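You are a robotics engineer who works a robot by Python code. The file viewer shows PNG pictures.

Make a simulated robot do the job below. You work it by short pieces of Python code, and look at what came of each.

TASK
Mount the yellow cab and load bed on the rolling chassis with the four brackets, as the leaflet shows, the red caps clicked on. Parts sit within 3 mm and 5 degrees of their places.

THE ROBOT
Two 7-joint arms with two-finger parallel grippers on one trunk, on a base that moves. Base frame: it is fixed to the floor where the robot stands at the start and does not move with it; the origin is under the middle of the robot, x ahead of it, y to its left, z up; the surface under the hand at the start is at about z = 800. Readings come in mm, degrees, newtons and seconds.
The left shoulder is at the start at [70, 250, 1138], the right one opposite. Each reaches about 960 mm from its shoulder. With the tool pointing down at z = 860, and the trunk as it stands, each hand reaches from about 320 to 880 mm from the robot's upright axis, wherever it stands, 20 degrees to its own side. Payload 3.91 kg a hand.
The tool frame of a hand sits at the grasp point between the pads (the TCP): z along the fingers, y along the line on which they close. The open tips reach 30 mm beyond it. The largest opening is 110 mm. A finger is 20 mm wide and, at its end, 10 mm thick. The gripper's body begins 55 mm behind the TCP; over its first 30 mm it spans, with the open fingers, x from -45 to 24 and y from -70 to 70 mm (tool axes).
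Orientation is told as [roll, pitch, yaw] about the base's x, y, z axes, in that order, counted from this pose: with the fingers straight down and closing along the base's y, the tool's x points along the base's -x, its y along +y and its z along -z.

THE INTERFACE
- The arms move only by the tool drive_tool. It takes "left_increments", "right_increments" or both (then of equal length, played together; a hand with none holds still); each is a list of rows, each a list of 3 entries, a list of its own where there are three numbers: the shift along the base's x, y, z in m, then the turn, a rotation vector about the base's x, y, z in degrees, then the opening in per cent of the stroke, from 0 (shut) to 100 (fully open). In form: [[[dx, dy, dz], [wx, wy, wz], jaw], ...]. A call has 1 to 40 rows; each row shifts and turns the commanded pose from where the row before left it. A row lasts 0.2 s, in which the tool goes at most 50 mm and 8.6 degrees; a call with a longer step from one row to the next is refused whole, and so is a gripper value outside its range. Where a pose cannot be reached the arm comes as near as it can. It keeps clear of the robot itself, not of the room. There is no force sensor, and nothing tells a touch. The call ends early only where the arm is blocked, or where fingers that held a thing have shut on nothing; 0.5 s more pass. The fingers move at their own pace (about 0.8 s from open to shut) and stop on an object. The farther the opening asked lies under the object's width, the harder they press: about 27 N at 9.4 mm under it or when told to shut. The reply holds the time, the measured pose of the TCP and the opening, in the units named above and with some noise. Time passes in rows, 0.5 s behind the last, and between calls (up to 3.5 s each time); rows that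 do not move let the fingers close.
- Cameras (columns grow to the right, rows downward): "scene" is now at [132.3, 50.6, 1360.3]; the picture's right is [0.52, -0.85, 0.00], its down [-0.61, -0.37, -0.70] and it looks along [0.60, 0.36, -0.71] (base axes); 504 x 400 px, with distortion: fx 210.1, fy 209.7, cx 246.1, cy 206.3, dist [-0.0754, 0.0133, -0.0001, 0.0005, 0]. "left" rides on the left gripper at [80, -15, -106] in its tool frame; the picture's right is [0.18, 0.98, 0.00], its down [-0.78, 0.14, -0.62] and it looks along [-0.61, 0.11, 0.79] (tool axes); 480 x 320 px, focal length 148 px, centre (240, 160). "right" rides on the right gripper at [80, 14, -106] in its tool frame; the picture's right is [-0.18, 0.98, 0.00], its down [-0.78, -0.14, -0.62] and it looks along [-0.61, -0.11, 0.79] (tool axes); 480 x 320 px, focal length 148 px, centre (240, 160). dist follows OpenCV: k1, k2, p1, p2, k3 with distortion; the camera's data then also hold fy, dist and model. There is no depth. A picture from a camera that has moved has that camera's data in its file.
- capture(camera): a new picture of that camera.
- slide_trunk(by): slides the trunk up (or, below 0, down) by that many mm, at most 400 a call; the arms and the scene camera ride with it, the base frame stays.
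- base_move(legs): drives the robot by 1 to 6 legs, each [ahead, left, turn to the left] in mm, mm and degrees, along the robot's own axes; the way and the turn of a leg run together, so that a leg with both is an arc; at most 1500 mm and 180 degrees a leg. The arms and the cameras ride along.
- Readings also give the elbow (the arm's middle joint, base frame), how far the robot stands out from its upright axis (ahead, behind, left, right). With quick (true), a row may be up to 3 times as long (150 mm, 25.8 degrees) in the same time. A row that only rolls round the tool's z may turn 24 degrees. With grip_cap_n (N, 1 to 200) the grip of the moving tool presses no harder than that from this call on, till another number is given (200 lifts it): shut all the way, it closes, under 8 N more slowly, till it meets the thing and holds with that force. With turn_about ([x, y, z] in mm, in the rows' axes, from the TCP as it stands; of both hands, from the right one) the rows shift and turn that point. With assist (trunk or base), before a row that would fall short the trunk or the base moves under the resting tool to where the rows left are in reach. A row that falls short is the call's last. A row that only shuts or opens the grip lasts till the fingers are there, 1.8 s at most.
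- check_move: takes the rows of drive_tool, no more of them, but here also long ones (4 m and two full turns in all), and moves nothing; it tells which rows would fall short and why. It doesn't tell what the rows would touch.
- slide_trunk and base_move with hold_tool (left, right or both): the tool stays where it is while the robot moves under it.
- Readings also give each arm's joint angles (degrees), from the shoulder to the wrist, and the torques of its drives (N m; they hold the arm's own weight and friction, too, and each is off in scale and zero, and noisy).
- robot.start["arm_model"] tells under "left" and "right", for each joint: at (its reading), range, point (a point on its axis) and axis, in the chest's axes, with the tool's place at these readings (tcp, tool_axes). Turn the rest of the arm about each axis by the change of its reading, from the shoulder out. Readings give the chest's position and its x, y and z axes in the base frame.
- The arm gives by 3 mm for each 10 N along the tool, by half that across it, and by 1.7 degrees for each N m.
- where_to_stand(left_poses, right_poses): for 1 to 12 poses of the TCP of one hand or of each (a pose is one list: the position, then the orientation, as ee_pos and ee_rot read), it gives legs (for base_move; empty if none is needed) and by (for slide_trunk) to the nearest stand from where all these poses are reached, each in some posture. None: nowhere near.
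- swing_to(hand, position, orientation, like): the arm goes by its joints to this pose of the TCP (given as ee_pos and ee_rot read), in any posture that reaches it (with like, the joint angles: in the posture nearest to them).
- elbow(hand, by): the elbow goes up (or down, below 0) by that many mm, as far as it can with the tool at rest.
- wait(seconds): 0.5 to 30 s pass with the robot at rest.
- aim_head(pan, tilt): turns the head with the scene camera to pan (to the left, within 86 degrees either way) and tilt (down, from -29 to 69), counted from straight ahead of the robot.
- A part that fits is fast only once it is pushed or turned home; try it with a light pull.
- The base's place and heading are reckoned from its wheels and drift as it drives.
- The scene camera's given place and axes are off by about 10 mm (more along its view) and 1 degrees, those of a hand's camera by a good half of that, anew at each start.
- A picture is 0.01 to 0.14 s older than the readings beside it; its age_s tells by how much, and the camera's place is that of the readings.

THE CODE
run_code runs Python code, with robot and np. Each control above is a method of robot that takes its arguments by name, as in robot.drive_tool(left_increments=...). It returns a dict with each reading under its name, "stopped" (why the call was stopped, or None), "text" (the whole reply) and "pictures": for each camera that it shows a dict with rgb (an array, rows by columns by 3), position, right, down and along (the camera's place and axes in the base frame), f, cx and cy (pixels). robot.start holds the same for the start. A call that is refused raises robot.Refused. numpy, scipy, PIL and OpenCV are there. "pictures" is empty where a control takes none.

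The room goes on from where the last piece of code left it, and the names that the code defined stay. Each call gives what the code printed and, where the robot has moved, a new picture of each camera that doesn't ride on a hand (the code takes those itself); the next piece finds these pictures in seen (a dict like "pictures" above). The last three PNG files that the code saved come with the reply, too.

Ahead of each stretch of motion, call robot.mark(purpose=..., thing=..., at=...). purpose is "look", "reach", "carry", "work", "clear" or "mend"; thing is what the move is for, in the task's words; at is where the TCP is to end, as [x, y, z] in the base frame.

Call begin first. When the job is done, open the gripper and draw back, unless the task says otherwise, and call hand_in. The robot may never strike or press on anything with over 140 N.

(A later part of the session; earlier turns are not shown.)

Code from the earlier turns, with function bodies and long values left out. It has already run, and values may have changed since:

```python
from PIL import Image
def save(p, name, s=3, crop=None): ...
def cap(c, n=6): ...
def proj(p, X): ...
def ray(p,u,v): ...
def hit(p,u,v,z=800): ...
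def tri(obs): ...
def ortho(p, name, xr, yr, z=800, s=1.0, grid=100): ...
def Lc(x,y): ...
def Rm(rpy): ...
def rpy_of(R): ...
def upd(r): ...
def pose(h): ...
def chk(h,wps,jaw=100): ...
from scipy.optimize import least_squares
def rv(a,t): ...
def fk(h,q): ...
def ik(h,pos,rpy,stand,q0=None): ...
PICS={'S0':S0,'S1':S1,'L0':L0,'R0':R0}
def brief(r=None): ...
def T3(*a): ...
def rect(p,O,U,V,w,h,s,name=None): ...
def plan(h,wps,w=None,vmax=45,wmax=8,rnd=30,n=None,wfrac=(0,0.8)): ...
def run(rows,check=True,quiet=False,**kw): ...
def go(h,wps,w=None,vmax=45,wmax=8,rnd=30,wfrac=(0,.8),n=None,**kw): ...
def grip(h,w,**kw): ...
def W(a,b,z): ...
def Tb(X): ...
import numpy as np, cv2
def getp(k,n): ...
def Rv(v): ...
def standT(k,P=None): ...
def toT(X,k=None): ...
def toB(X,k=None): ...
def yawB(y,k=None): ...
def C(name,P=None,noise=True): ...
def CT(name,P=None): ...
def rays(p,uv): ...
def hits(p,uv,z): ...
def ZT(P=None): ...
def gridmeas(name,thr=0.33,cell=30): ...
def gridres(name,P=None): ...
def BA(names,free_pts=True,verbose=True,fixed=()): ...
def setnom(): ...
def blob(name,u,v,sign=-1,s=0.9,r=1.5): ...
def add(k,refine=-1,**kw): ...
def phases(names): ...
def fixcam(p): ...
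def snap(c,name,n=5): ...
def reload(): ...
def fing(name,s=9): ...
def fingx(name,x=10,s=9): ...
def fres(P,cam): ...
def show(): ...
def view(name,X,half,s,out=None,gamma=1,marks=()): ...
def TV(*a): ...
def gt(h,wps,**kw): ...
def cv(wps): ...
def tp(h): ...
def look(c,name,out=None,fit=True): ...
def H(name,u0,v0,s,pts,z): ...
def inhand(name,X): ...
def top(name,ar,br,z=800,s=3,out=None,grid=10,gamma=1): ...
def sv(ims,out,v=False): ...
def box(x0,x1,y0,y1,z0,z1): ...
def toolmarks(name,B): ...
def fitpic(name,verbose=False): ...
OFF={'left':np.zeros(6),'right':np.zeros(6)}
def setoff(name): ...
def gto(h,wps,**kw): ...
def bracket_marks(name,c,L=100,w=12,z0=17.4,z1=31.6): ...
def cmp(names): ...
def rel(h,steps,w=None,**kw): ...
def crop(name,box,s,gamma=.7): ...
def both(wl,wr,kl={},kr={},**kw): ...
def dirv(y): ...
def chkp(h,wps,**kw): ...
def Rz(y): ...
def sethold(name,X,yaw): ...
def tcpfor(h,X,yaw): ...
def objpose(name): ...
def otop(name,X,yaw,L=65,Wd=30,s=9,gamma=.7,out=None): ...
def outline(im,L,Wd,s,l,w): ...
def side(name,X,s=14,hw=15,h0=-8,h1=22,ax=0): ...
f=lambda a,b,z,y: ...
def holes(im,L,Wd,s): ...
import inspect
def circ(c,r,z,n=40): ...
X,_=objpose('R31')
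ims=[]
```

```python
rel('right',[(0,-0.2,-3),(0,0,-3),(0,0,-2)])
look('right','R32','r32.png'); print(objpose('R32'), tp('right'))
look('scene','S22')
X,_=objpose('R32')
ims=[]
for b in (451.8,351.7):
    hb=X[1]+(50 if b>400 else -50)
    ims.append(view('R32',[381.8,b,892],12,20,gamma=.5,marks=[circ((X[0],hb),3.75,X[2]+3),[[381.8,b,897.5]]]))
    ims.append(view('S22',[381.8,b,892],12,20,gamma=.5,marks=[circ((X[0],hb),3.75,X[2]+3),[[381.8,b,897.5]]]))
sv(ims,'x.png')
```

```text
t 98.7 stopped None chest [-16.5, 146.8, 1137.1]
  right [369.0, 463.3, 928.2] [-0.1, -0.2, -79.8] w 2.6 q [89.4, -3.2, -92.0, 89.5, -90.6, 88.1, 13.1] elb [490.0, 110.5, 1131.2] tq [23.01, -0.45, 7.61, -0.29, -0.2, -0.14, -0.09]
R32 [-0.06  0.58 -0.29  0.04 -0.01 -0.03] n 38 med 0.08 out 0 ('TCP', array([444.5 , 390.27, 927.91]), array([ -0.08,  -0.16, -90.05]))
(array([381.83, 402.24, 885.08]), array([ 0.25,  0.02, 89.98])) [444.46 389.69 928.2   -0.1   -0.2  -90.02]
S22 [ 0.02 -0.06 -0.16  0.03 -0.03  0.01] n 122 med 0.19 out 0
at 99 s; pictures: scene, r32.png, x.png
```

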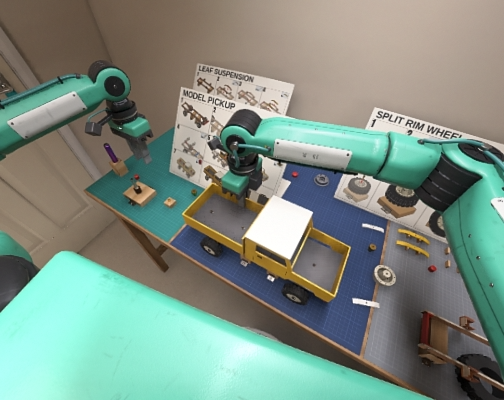

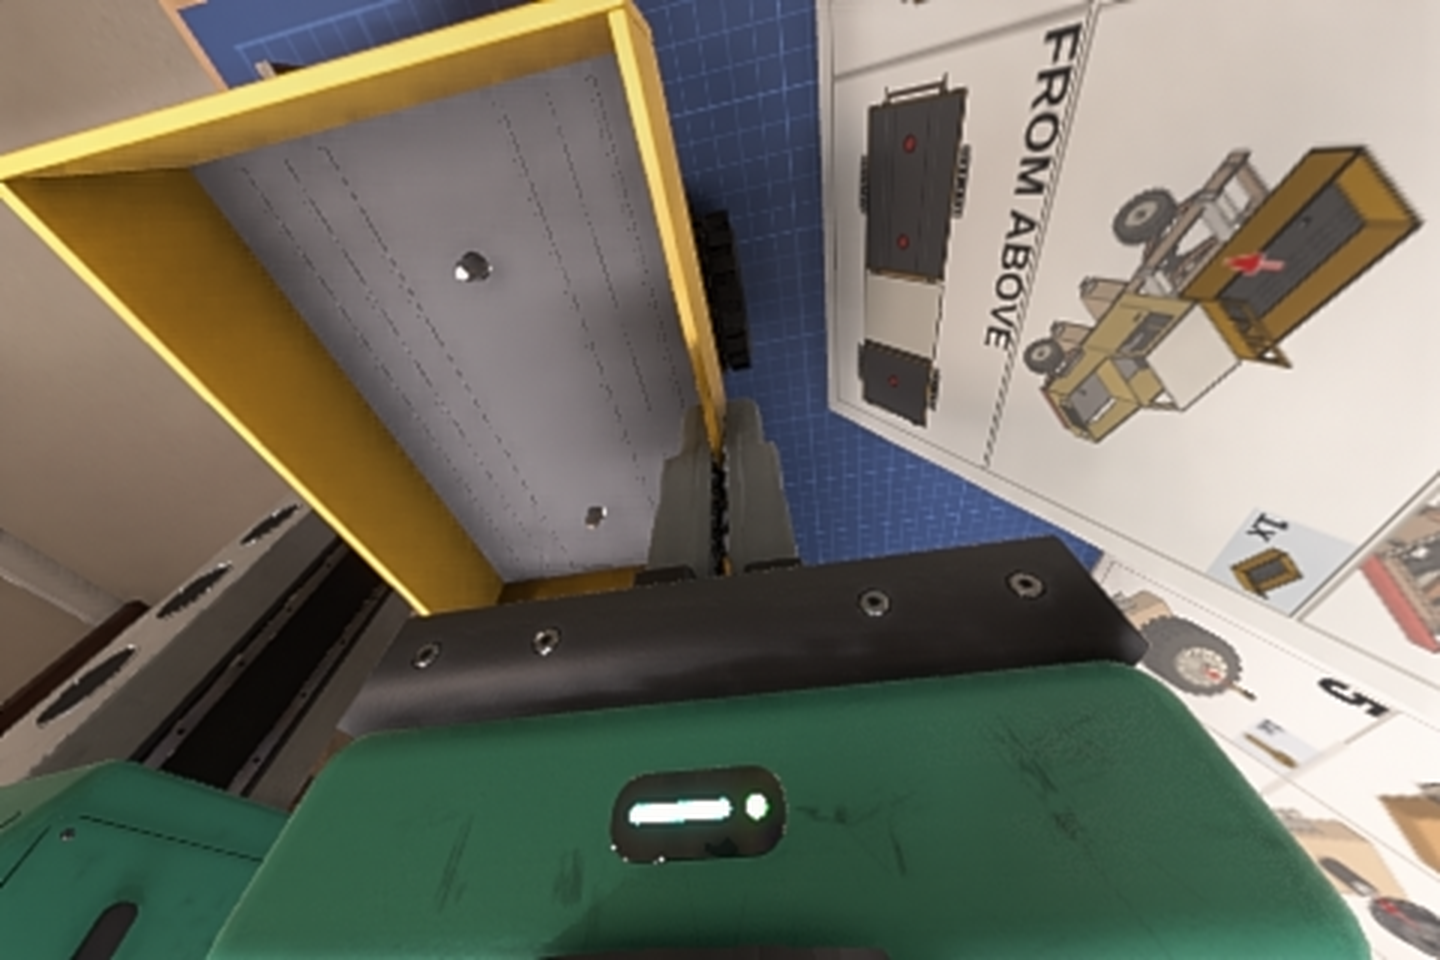

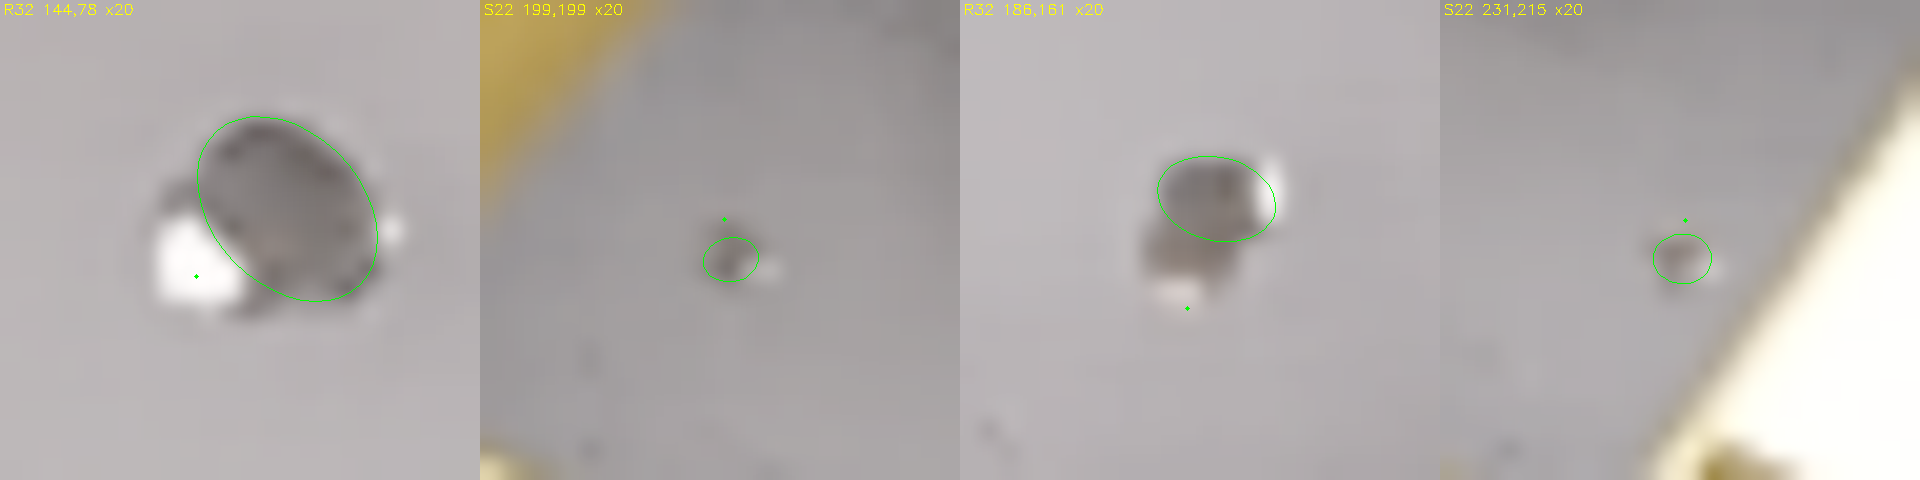

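```python
a=top('S22',(460,700),(-300,60),800,3,grid=20,gamma=.8)
b=top('S22',(300,540),(600,960),800,3,grid=20,gamma=.8)
sv([a,b],'x.png',v=True)
for n in PICS:
    try:
        q=C(n)
        if 'T' in q and q['cam']!='scene': print(n,np.round(q['T']),np.round(rpy_of(q['RT'])),end=' | ')
    except Exception as e: pass
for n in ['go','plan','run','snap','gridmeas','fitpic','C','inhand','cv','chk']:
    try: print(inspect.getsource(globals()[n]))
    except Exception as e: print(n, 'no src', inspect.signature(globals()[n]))
```

```text
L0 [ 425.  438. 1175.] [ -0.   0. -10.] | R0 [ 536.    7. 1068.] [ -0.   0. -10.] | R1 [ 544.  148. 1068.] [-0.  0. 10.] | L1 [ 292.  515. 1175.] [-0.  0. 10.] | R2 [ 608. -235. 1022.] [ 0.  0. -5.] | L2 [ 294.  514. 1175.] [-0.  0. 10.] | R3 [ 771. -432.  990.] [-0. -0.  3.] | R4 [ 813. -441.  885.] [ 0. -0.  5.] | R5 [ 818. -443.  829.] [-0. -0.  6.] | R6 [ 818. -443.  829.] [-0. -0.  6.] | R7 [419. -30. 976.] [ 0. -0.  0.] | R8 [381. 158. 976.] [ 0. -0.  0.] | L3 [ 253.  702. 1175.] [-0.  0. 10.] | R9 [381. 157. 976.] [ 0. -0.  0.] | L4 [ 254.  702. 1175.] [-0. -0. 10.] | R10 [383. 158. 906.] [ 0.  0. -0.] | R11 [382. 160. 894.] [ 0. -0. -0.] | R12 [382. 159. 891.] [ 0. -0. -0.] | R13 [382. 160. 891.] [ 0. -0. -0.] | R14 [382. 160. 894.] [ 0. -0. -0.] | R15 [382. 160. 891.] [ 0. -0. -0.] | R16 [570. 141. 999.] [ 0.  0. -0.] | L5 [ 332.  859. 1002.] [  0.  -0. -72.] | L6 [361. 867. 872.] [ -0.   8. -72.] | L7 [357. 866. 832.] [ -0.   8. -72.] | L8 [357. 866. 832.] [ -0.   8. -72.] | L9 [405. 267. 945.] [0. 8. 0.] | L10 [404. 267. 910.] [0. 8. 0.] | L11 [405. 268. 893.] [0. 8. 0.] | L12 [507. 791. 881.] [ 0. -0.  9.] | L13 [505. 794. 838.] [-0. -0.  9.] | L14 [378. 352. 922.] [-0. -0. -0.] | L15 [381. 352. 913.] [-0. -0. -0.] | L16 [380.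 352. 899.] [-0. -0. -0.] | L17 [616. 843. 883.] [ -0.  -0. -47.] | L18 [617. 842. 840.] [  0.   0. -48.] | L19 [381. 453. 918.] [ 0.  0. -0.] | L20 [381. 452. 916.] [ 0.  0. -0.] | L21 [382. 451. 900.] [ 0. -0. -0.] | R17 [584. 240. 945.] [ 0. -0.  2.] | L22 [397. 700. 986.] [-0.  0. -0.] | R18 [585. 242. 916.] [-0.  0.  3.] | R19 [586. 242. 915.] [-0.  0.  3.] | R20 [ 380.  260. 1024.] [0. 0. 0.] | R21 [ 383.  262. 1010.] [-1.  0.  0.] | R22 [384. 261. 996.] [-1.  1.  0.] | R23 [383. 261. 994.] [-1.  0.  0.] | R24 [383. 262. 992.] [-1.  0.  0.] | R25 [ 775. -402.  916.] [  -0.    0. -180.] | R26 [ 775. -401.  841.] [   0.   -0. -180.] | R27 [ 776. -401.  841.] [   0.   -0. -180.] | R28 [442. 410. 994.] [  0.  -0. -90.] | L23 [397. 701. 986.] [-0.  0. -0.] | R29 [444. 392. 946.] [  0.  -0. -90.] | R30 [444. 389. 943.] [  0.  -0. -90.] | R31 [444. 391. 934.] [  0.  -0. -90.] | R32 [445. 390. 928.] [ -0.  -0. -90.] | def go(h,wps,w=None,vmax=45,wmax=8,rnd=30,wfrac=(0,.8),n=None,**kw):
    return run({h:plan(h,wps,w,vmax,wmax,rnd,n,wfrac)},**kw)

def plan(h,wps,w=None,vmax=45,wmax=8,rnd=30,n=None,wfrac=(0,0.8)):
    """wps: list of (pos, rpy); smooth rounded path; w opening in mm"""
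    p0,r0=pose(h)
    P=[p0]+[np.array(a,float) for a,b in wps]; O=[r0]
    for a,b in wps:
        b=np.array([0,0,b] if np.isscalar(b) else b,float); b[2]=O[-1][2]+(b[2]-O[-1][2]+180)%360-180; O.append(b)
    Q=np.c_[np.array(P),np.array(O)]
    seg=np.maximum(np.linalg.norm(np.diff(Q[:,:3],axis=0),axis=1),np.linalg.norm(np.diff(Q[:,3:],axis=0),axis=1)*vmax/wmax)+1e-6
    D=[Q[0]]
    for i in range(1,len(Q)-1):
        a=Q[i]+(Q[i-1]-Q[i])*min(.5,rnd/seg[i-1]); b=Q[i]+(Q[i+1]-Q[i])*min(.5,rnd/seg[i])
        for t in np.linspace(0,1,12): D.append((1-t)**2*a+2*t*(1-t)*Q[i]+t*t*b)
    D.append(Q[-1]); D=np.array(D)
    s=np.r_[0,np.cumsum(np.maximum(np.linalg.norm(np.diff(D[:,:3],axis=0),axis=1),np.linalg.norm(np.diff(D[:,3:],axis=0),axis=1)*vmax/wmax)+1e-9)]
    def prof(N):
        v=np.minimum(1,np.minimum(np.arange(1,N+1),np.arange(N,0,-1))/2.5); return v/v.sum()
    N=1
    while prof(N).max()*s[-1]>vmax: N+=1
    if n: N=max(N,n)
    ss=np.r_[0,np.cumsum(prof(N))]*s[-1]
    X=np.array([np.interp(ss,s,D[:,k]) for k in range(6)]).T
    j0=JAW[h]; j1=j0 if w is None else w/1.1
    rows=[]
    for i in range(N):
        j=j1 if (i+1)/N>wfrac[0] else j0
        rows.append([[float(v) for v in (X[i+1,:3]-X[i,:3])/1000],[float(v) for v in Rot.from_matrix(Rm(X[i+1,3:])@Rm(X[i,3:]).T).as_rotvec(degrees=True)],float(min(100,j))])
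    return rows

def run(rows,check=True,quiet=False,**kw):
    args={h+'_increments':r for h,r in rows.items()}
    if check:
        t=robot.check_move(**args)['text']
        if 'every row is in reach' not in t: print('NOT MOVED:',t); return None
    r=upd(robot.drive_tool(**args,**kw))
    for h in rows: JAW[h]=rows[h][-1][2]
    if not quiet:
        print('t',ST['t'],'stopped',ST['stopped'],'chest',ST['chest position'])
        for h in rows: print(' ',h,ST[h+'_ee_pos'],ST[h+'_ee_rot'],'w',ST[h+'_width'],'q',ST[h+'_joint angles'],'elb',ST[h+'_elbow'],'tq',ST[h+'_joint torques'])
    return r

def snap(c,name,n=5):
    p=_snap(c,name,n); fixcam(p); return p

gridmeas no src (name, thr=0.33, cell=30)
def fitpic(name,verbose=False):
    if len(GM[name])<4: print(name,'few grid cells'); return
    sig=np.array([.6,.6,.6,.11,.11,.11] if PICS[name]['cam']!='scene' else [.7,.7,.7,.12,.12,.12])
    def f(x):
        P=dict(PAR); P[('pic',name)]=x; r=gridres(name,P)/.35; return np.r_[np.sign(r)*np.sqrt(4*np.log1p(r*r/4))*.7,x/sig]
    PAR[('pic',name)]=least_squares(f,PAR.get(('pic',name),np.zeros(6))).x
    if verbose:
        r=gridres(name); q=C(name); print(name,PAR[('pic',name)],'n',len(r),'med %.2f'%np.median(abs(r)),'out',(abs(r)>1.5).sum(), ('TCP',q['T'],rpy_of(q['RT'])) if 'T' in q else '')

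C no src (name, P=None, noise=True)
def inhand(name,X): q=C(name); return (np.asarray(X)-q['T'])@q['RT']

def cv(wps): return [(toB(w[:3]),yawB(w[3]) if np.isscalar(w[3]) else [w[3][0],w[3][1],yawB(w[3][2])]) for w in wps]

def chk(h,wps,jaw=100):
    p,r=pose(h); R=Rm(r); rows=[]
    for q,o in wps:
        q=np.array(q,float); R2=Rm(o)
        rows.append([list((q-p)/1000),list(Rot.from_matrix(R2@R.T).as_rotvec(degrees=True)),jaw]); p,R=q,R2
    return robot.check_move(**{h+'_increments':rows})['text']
at 99 s; pictures: x.png
```

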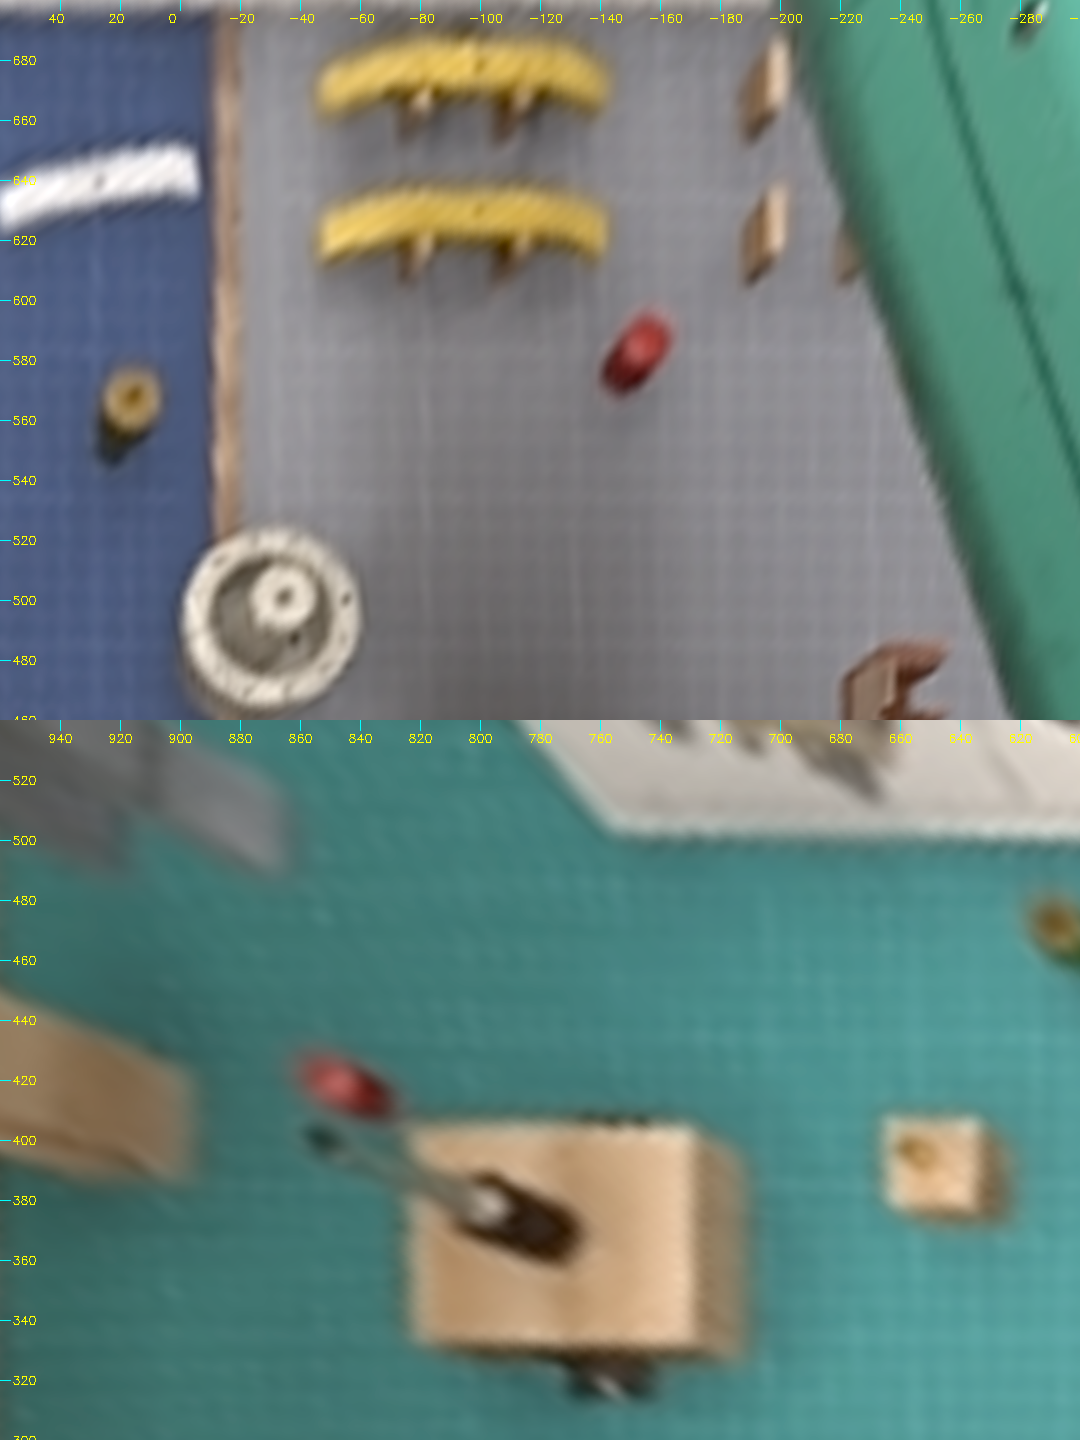

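```python
robot.mark(purpose='clear',thing='load bed',at=list(toB([444.4,390,975])))
rel('right',[(0,0,1.5),(0,0,0)],w=20)
look('right','R33'); look('scene','S23')
sv([view('S23',[382,402,900],70,6), np.array(Image.fromarray(PICS['R33']['rgb']).resize((1260,840),Image.BICUBIC))[:,:1100]],'x.png')
```

```text
t 99.4 stopped None chest [-16.5, 146.9, 1137.0]
  right [368.0, 461.1, 927.6] [0.1, -0.3, -79.9] w 19.9 q [89.5, -3.1, -92.1, 89.8, -90.9, 88.0, 13.3] elb [490.5, 111.4, 1132.1] tq [24.2, -0.32, 9.01, -0.07, -0.11, 0.16, -0.11]
R33 [ 0.77  1.92 -0.69  0.17 -0.03  0.06] n 32 med 0.11 out 0 ('TCP', array([444.18, 389.45, 926.91]), array([  0.16,  -0.13, -90.06]))
S23 [ 0.04 -0.02 -0.12  0.03 -0.02  0.  ] n 125 med 0.20 out 0
at 99 s; pictures: scene, x.png
```

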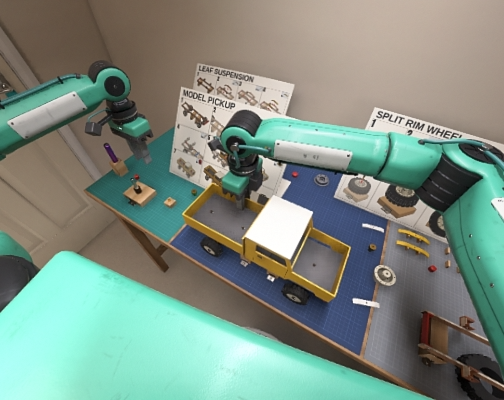

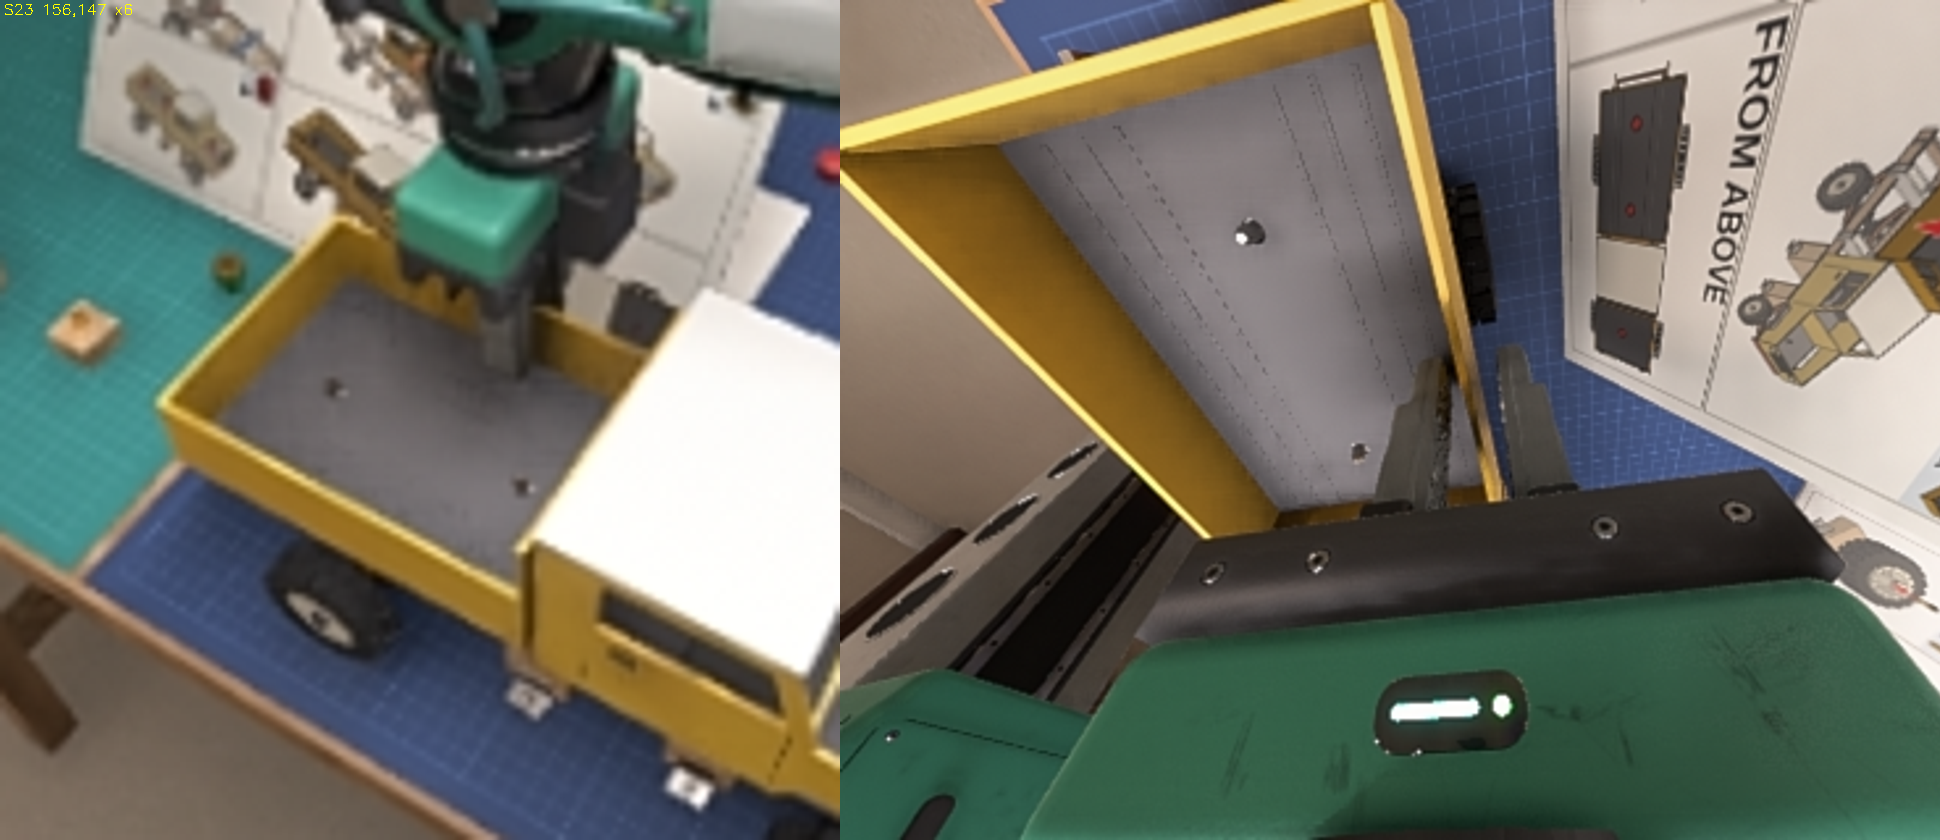

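```python
robot.mark(purpose='reach',thing='red caps',at=list(toB([577,-147,872])))
wr=[(444,390,1032,-90),(500,150,1028,-97),(577,-147,935,-110),(577,-147,872,-110)]
wl=[(413,836,975,0),(413,839,872,0)]
both(wl,wr,dict(w=32,rnd=40),dict(w=32,rnd=40,wfrac=(.3,1)))
look('right','R34','r.png'); look('left','L24','l.png'); look('scene','S24')
```

```text
t 104.0 stopped None chest [-16.4, 145.3, 1137.4]
  left [256.7, 900.0, 870.9] [0.1, 0.0, 10.4] w 32.3 q [73.6, 80.4, -81.8, 88.2, 87.3, -81.6, -2.2] elb [-97.9, 798.0, 1116.8] tq [13.0, 6.04, 10.31, 1.0, 0.01, -0.1, 0.07]
  right [594.6, -41.1, 870.0] [0.1, -0.1, -99.9] w 31.9 q [80.2, 70.0, -89.9, 111.9, -96.9, 82.6, -17.3] elb [405.0, -359.5, 1111.7] tq [16.58, 2.88, 8.32, 0.86, -0.19, 0.06, -0.08]
R34 [ 2.23  1.85  0.96  0.12 -0.19  0.02] n 181 med 0.11 out 0 ('TCP', array([ 579.52, -145.3 ,  870.96]), array([   0.27,    0.05, -110.1 ]))
L24 [-0.57 -1.19  1.13 -0.06 -0.09  0.01] n 122 med 0.12 out 0 ('TCP', array([410.64, 838.32, 872.03]), array([ 0.03, -0.07,  0.19]))
S24 [ 0.1  -0.1  -0.09  0.04 -0.02  0.  ] n 159 med 0.17 out 0
at 104 s; pictures: scene, r.png, l.png
```

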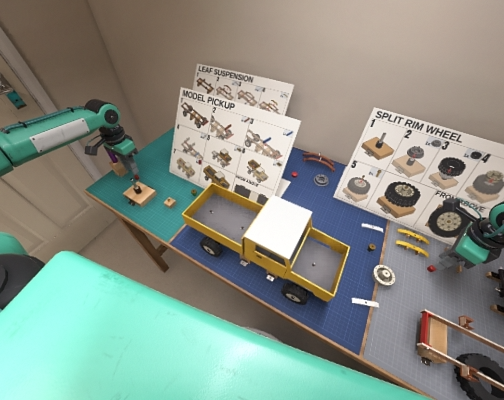

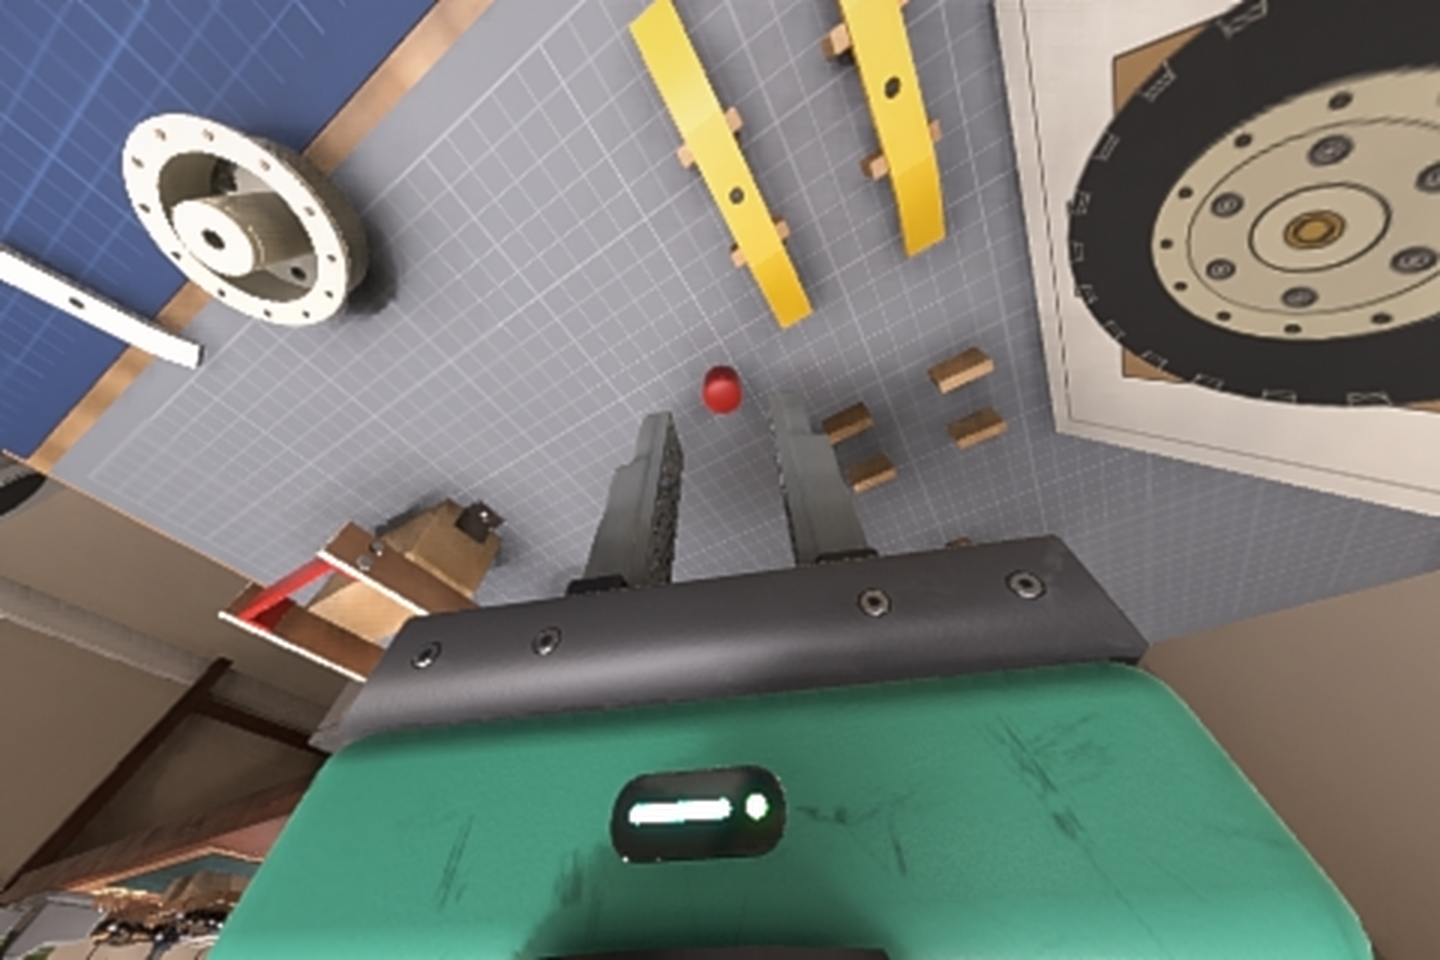

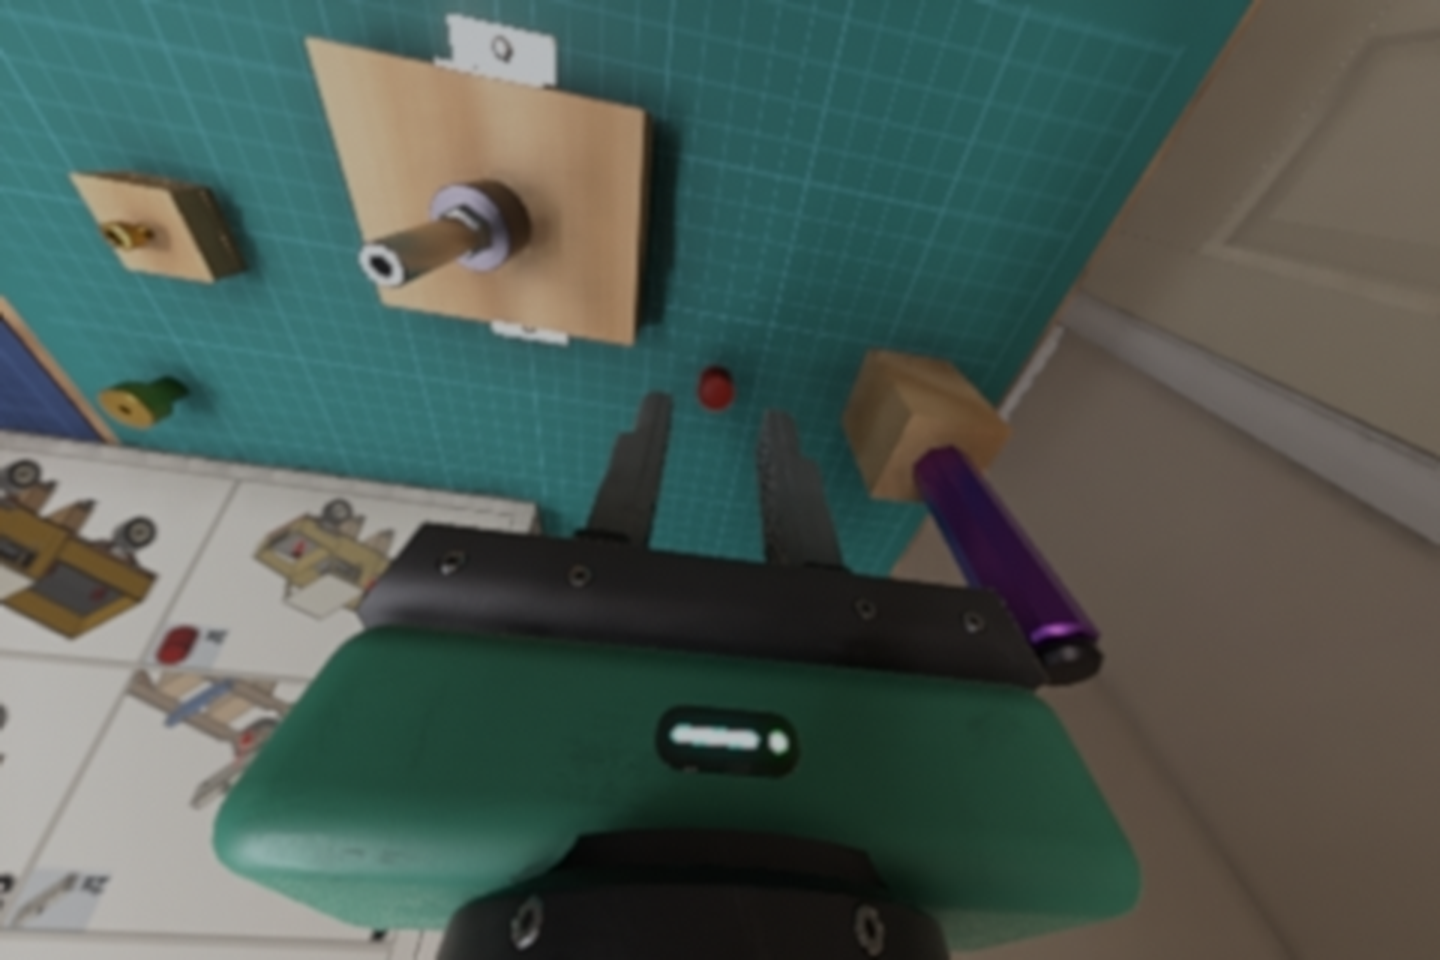

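```python
from scipy.spatial import ConvexHull
def caphull(q,c,r,h,z0,ch=1.0):
    P=np.r_[circ(c,r,z0),circ(c,r,z0+h-ch),circ(c,r-ch,z0+h)]; uv=proj(q,P); return ConvexHull(uv,qhull_options='QJ'),uv,P
def capview(n,c,r,h,z0,half=14,s=12,gamma=.6):
    hu,uv,P=caphull(C(n),c,r,h,z0); L=P[np.r_[hu.vertices,hu.vertices[0]]]
    return view(n,[c[0],c[1],z0+h/2],half,s,gamma=gamma,marks=[L])
def capedges(n,c,r,h,z0):
    from scipy.ndimage import map_coordinates
    q=C(n); hu,uv,P=caphull(q,c,r,h,z0); V=uv[hu.vertices]; m=V.mean(0)
    im=q['rgb'].astype(np.float32); red=im[...,0]-(im[...,1]+im[...,2])/2; g=im[...,1]
    out=[]
    for t in np.linspace(0,2*np.pi,36,endpoint=False):
        d=np.array([np.cos(t),np.sin(t)]); e=hu.equations; k=e[:,:2]@d; R=np.min(-(e[k>1e-6,:2]@m+e[k>1e-6,2])/k[k>1e-6])
        s=np.arange(max(R-2.5,0),R+2.51,.05); pts=m+s[:,None]*d
        v=map_coordinates(g,[pts[:,1],pts[:,0]],order=3); dv=np.gradient(v); i=np.argmax(dv)
        if 0<i<len(s)-1 and dv[i]>.15: out.append(pts[i])
    return np.array(out)
def capfit(names,c,r=8,h=15,z0=797.6,free='crh'):
    x0=np.array([c[0],c[1],r,h,z0],float); idx=[i for i,k in enumerate('ccrhz') if k in free]
    for it in range(3):
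        E={n:capedges(n,x0[:2],*x0[2:]) for n in names}; Q={n:C(n) for n in names}
        def fr(y):
            x=x0.copy(); x[idx]=y; o=[]
            for n in names:
                if len(E[n])==0: continue
                e=caphull(Q[n],x[:2],*x[2:])[0].equations; o.append((E[n]@e[:,:2].T+e[:,2]).max(1))
            return np.concatenate(o)
        s=least_squares(fr,x0[idx],loss='soft_l1',f_scale=.3,diff_step=1e-5); x0[idx]=s.x
    return np.round(x0,2),round(float(np.median(abs(s.fun))),2)
def vis(X):
    o=[]
    for n in PICS:
        try: q=C(n)
        except: continue
        if q['cam']=='scene': continue
        u,v=proj(q,np.array(X,float)); d=np.array(X)-q['position']
        if 15<u<465 and 15<v<170 and d@q['along']>0: o.append((n,int(np.linalg.norm(d)),int(np.degrees(np.arcsin(-d[2]/np.linalg.norm(d))))))
    return o
print(vis([577,-147,805])); print(vis([413,839,805])); print(vis([370,533,805]))
nA=['R34','R2','S24']; nD=['L24','L12','L13','L17','L18','L22']
A,e=capfit(nA,(577,-147)); print(A,e); D,e=capfit(nD,(413,839)); print(D,e)
sv([capview(n,A[:2],*A[2:]) for n in nA],'a.png'); sv([capview(n,D[:2],*D[2:],s=11) for n in nD],'d.png')
```

```text
[('L0', 795, 37), ('R0', 423, 59), ('R1', 482, 49), ('R2', 329, 75), ('R16', 430, 43), ('L9', 535, 29), ('R17', 470, 30), ('R34', 187, 63)]
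[('L0', 626, 49), ('L1', 626, 49), ('L2', 626, 49), ('L3', 560, 58), ('L4', 560, 58), ('L5', 341, 63), ('L6', 223, 57), ('L12', 199, 68), ('L13', 158, 63), ('L19', 470, 28), ('L20', 469, 27), ('L21', 463, 26), ('L22', 341, 58), ('L23', 341, 58), ('L24', 196, 63)]
[('L0', 488, 78), ('L1', 506, 70), ('L2', 506, 71), ('L3', 538, 63), ('L4', 537, 63), ('L9', 382, 42), ('L10', 358, 38), ('L11', 347, 36), ('L14', 305, 47), ('L15', 298, 46), ('L16', 288, 44), ('L19', 251, 62), ('L20', 249, 61), ('L21', 236, 60), ('L22', 335, 60), ('R20', 419, 49), ('R21', 406, 49), ('R22', 396, 47), ('R23', 394, 47), ('R24', 392, 47), ('R28', 306, 71), ('L23', 335, 60)]
[ 577.54 -148.88    7.72   13.58  797.6 ] 0.1
[414.84 838.37   7.51  13.28 797.6 ] 0.19
at 104 s; pictures: a.png, d.png
```

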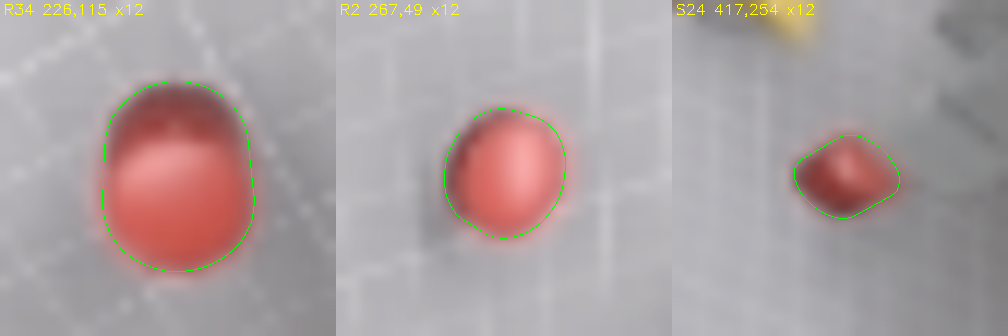

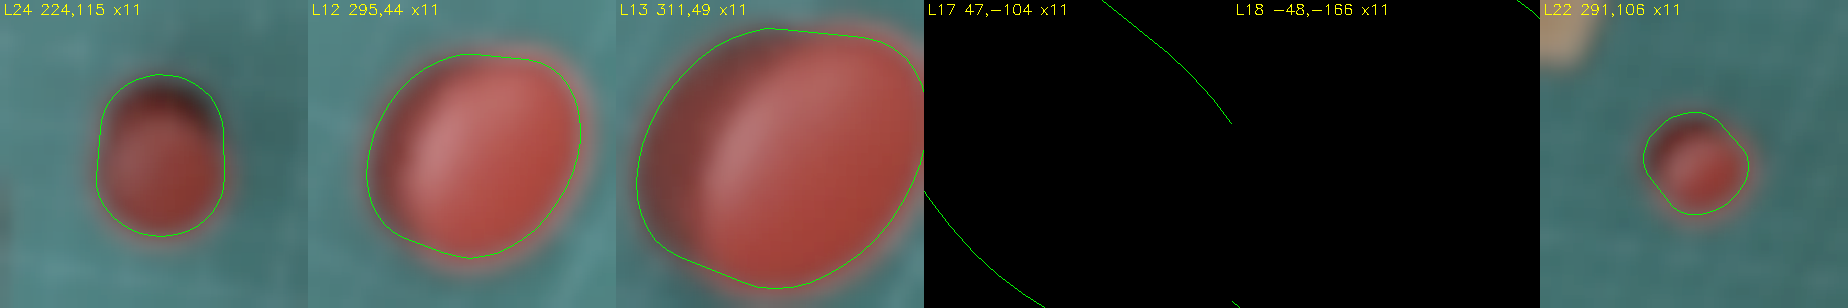

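```python
src=inspect.getsource(capedges).replace("g=im[...,1]","g=255*(im[...,1]/255)**2.2").replace("dv[i]>.15","dv[i]>.04"); exec(src)
nA=['R34','R2','R0','S24','S22','R17','R16']; nD=['L24','L12','L13','L6','L5','L22','L21']; nC=['L19','L21','L14','L16','L22','L11','R28']
A,e=capfit(nA,(577.5,-148.8),8,14); print(A,e); D,e=capfit(nD,(414.8,838.4),8,14); print(D,e); CC,e=capfit(nC,(370,533),8,14); print(CC,e)
for nn,c in((nA,A),(nD,D),(nC,CC)):
    for n in nn: print(n,capfit([n],c[:2],8,14,free='cr'))
sv([capview(n,A[:2],*A[2:],s=10) for n in nA],'a.png'); sv([capview(n,D[:2],*D[2:],s=10) for n in nD],'d.png'); sv([capview(n,CC[:2],*CC[2:],s=10) for n in nC],'c.png')
```

```text
[ 577.63 -148.87    7.86   14.11  797.6 ] 0.1
[414.81 838.27   7.77  13.63 797.6 ] 0.1
[373.74 535.87   8.05  14.65 797.6 ] 0.46
R34 (array([ 577.47, -148.93,    7.88,   14.  ,  797.6 ]), 0.14)
R2 (array([ 577.61, -148.97,    7.84,   14.  ,  797.6 ]), 0.05)
R0 (array([ 577.67, -148.88,    7.92,   14.  ,  797.6 ]), 0.1)
S24 (array([ 576.99, -148.33,    8.06,   14.  ,  797.6 ]), 0.12)
S22 (array([ 577.92, -148.96,    8.04,   14.  ,  797.6 ]), 0.1)
R17 (array([ 577.88, -149.24,    7.87,   14.  ,  797.6 ]), 0.07)
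R16 (array([ 577.61, -148.87,    7.77,   14.  ,  797.6 ]), 0.05)
L24 (array([414.7 , 838.34,   7.71,  14.  , 797.6 ]), 0.06)
L12 (array([414.91, 838.15,   7.69,  14.  , 797.6 ]), 0.07)
L13 (array([414.84, 838.15,   7.77,  14.  , 797.6 ]), 0.1)
Traceback (most recent call last):
  File "code74", line 5, in <module>
    for n in nn: print(n,capfit([n],c[:2],8,14,free='cr'))
                         ~~~~~~^^^^^^^^^^^^^^^^^^^^^^^^^^
  File "code73", line 28, in capfit
    s=least_squares(fr,x0[idx],loss='soft_l1',f_scale=.3,diff_step=1e-5); x0[idx]=s.x
  File "code73", line 27, in fr
    return np.concatenate(o)
           ~~~~~~~~~~~~~~^^^
ValueError: need at least one array to concatenate
at 104 s; pictures: none, as the robot has not moved
```

```python
for n in nC:
    try: print(n,capfit([n],CC[:2],8,14,free='cr'))
    except Exception as e: print(n,'-')
sv([capview(n,CC[:2],*CC[2:],s=10) for n in nC],'c.png')
```

```text
L19 (array([374.32, 535.41,   8.75,  14.  , 797.6 ]), 0.24)
L21 (array([374.97, 537.6 ,   7.1 ,  14.  , 797.6 ]), 0.3)
L14 (array([374.5 , 536.18,   7.26,  14.  , 797.6 ]), 0.23)
L16 (array([375.94, 535.33,   5.66,  14.  , 797.6 ]), 0.2)
L22 (array([373.66, 536.73,   8.08,  14.  , 797.6 ]), 0.29)
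L11 (array([374.22, 537.12,   7.79,  14.  , 797.6 ]), 0.1)
R28 (array([372.27, 535.58,   9.1 ,  14.  , 797.6 ]), 0.81)
at 104 s; pictures: c.png
```

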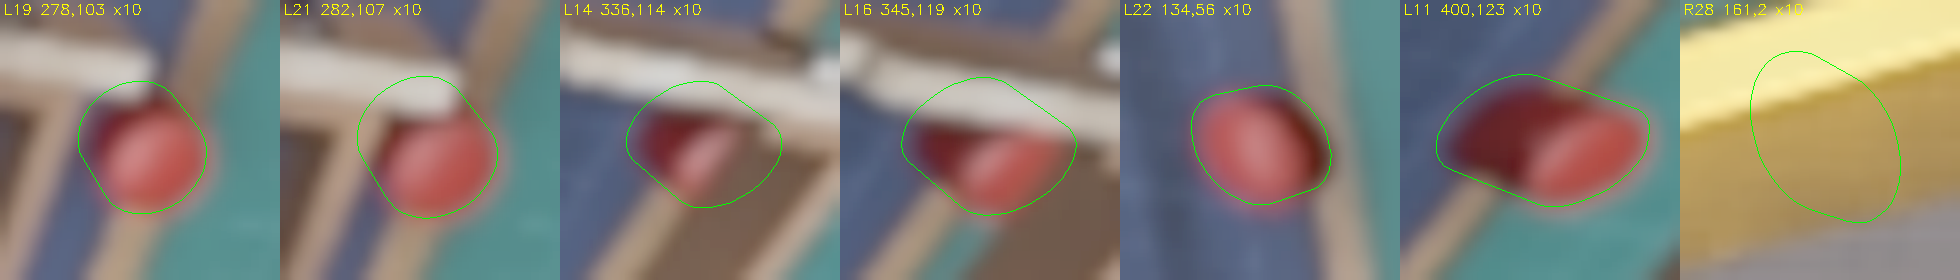

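```python
setoff('R34'); setoff('L24'); print(OFF)
A=np.array([577.55,-148.9]); D=np.array([414.8,838.25]); CC=np.array([374.2,537.0])
def o(h,a,b,z,y): return (a-OFF[h][0],b-OFF[h][1],z-OFF[h][2],y)
robot.mark(purpose='reach',thing='red caps',at=list(toB([A[0],A[1],831])))
both([o('left',D[0],D[1],850,0),o('left',D[0],D[1],831.3,0)],[o('right',A[0],A[1],850,-110),o('right',A[0],A[1],831.3,-110)],dict(vmax=14,rnd=8),dict(vmax=14,rnd=8))
look('right','R35'); look('left','L25')
print(inhand('R35',[*A,797.6]),inhand('L25',[*D,797.6]))
sv([capview('R35',A,8,14,797.6,40,10),capview('L25',D,8,14,797.6,40,10)],'x.png')
```

```text
{'left': array([-0.78, -1.07,  1.13,  0.  ,  0.  ,  0.  ]), 'right': array([2.52, 1.43, 0.96, 0.  , 0.  , 0.  ])}
t 105.3 stopped None chest [-16.4, 145.3, 1137.0]
  left [261.4, 899.7, 831.0] [0.2, 0.0, 10.4] w 32.3 q [70.2, 78.7, -83.2, 86.1, 86.7, -76.9, -2.4] elb [-89.7, 795.5, 1105.8] tq [12.77, 7.11, 10.3, 0.77, -0.06, -0.08, 0.09]
  right [594.0, -44.0, 830.5] [0.1, -0.1, -99.9] w 31.9 q [78.6, 69.6, -94.0, 110.8, -99.4, 77.5, -17.3] elb [407.8, -355.0, 1105.3] tq [16.49, 3.6, 7.8, 1.35, -0.26, 0.0, -0.04]
R35 [ 1.15  1.06  1.05  0.1  -0.17  0.04] n 151 med 0.10 out 0 ('TCP', array([ 577.21, -148.63,  831.55]), array([   0.25,    0.02, -110.08]))
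L25 [-1.18 -0.39  1.32 -0.11 -0.1   0.01] n 92 med 0.09 out 0 ('TCP', array([414.76, 838.08, 832.32]), array([ 0.07, -0.08,  0.19]))
[-0.15  0.26 33.95] [ 0.01  0.13 34.72]
at 105 s; pictures: scene, x.png
```

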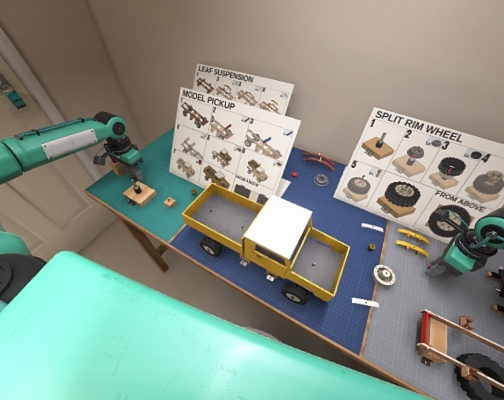

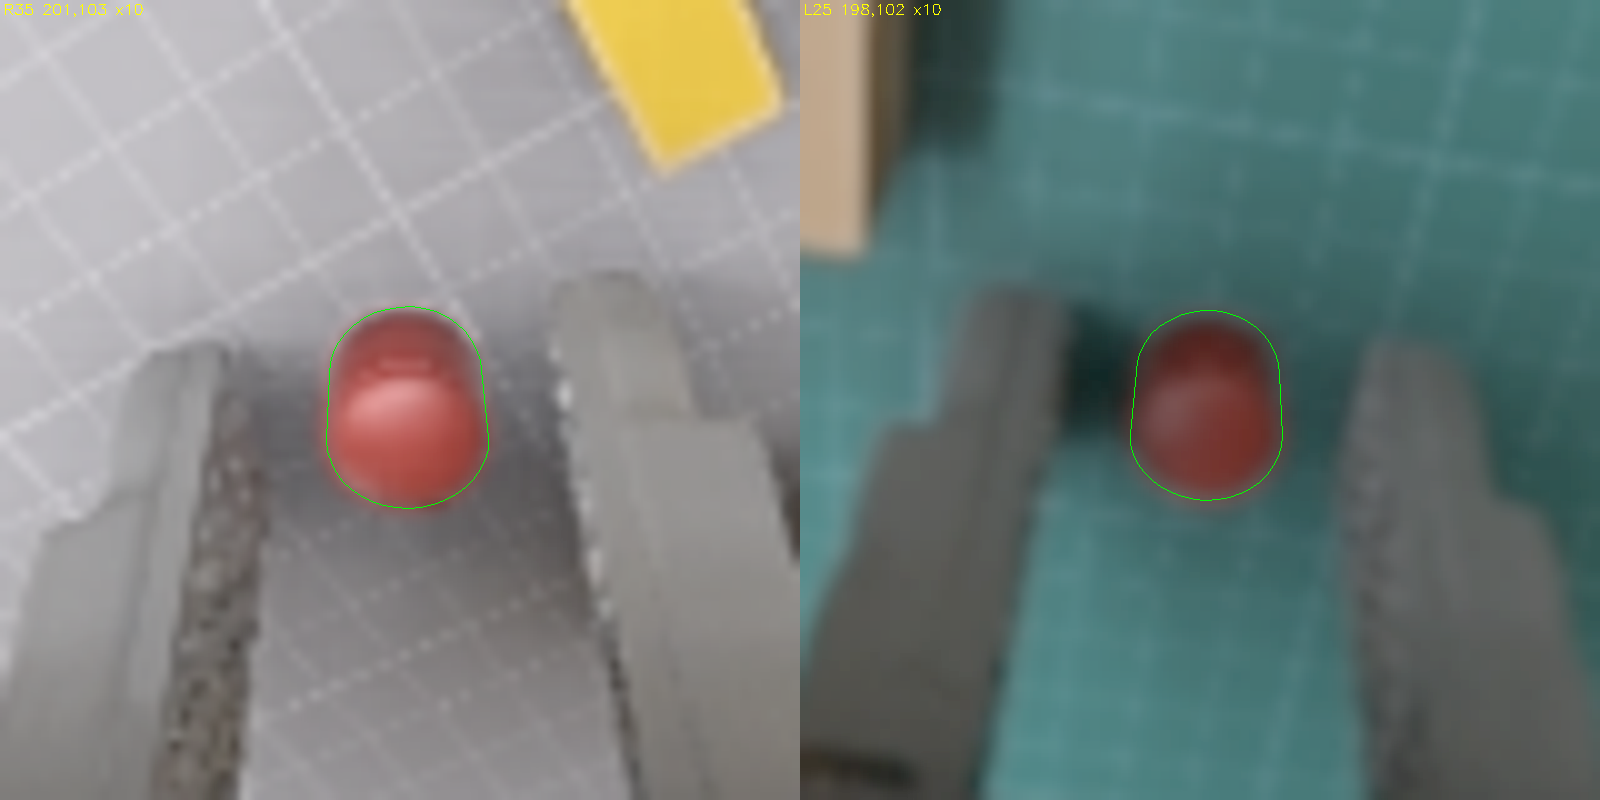

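```python
run({'left':[[[0,0,-.0013],[0,0,0],22/1.1],[[0,0,0],[0,0,0],0]],'right':[[[0,0,-.0005],[0,0,0],22/1.1],[[0,0,0],[0,0,0],0]]},grip_cap_n=200)
look('right','R36'); look('left','L26')
a,e=capfit(['R36'],A,8,14,free='c'); d,e2=capfit(['L26'],D,8,14,free='c'); print(a,e,d,e2)
print(inhand('R36',[*A,797.6]),inhand('L26',[*D,797.6]))
sv([capview('R36',A,8,14,797.6,40,10),capview('L26',D,8,14,797.6,40,10)],'x.png')
print(chkp('right',[(577,-149,900,-110),(382,120,985,-90),(382,158,960,-90),(382,158,912,-90)]))
print(chkp('left',[(414,838,960,0),(382,500,1000,-90),(382,452,960,-90),(382,452,915,-90),(374,540,980,[0,0,-90]),(374,540,830,[0,0,-90]),(382,360,990,[0,0,-90]),(382,355,915,[0,0,-90])]))
```

```text
t 106.0 stopped None chest [-16.4, 145.2, 1137.0]
  left [260.5, 900.4, 829.2] [0.1, 0.1, 10.4] w 14.9 q [70.1, 78.6, -83.2, 86.0, 86.8, -76.8, -2.5] elb [-89.7, 795.5, 1105.8] tq [12.76, 7.65, 9.78, 1.13, -0.01, -0.07, -0.01]
  right [594.0, -44.3, 830.4] [-0.2, 0.2, -99.8] w 14.7 q [78.5, 69.6, -93.9, 110.6, -98.9, 77.4, -17.7] elb [407.7, -357.8, 1106.2] tq [16.62, 3.35, 8.16, 1.26, -0.18, 0.08, -0.07]
R36 [ 1.04  1.09  0.94  0.11 -0.05 -0.07] n 145 med 0.10 out 0 ('TCP', array([ 577.05, -148.88,  831.34]), array([  -0.17,    0.32, -110.09]))
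L26 [-0.66 -0.64  1.59 -0.11 -0.12  0.02] n 93 med 0.11 out 0 ('TCP', array([414.46, 838.6 , 830.79]), array([-0.03,  0.  ,  0.2 ]))
[ 575.56 -148.24    8.     14.    797.6 ] 0.63 [414.62 839.03   8.    14.   797.6 ] 0.14
[-0.03  0.57 33.74] [-0.34 -0.33 33.19]
every row is in reach
every row is in reach
at 106 s; pictures: scene, x.png
```

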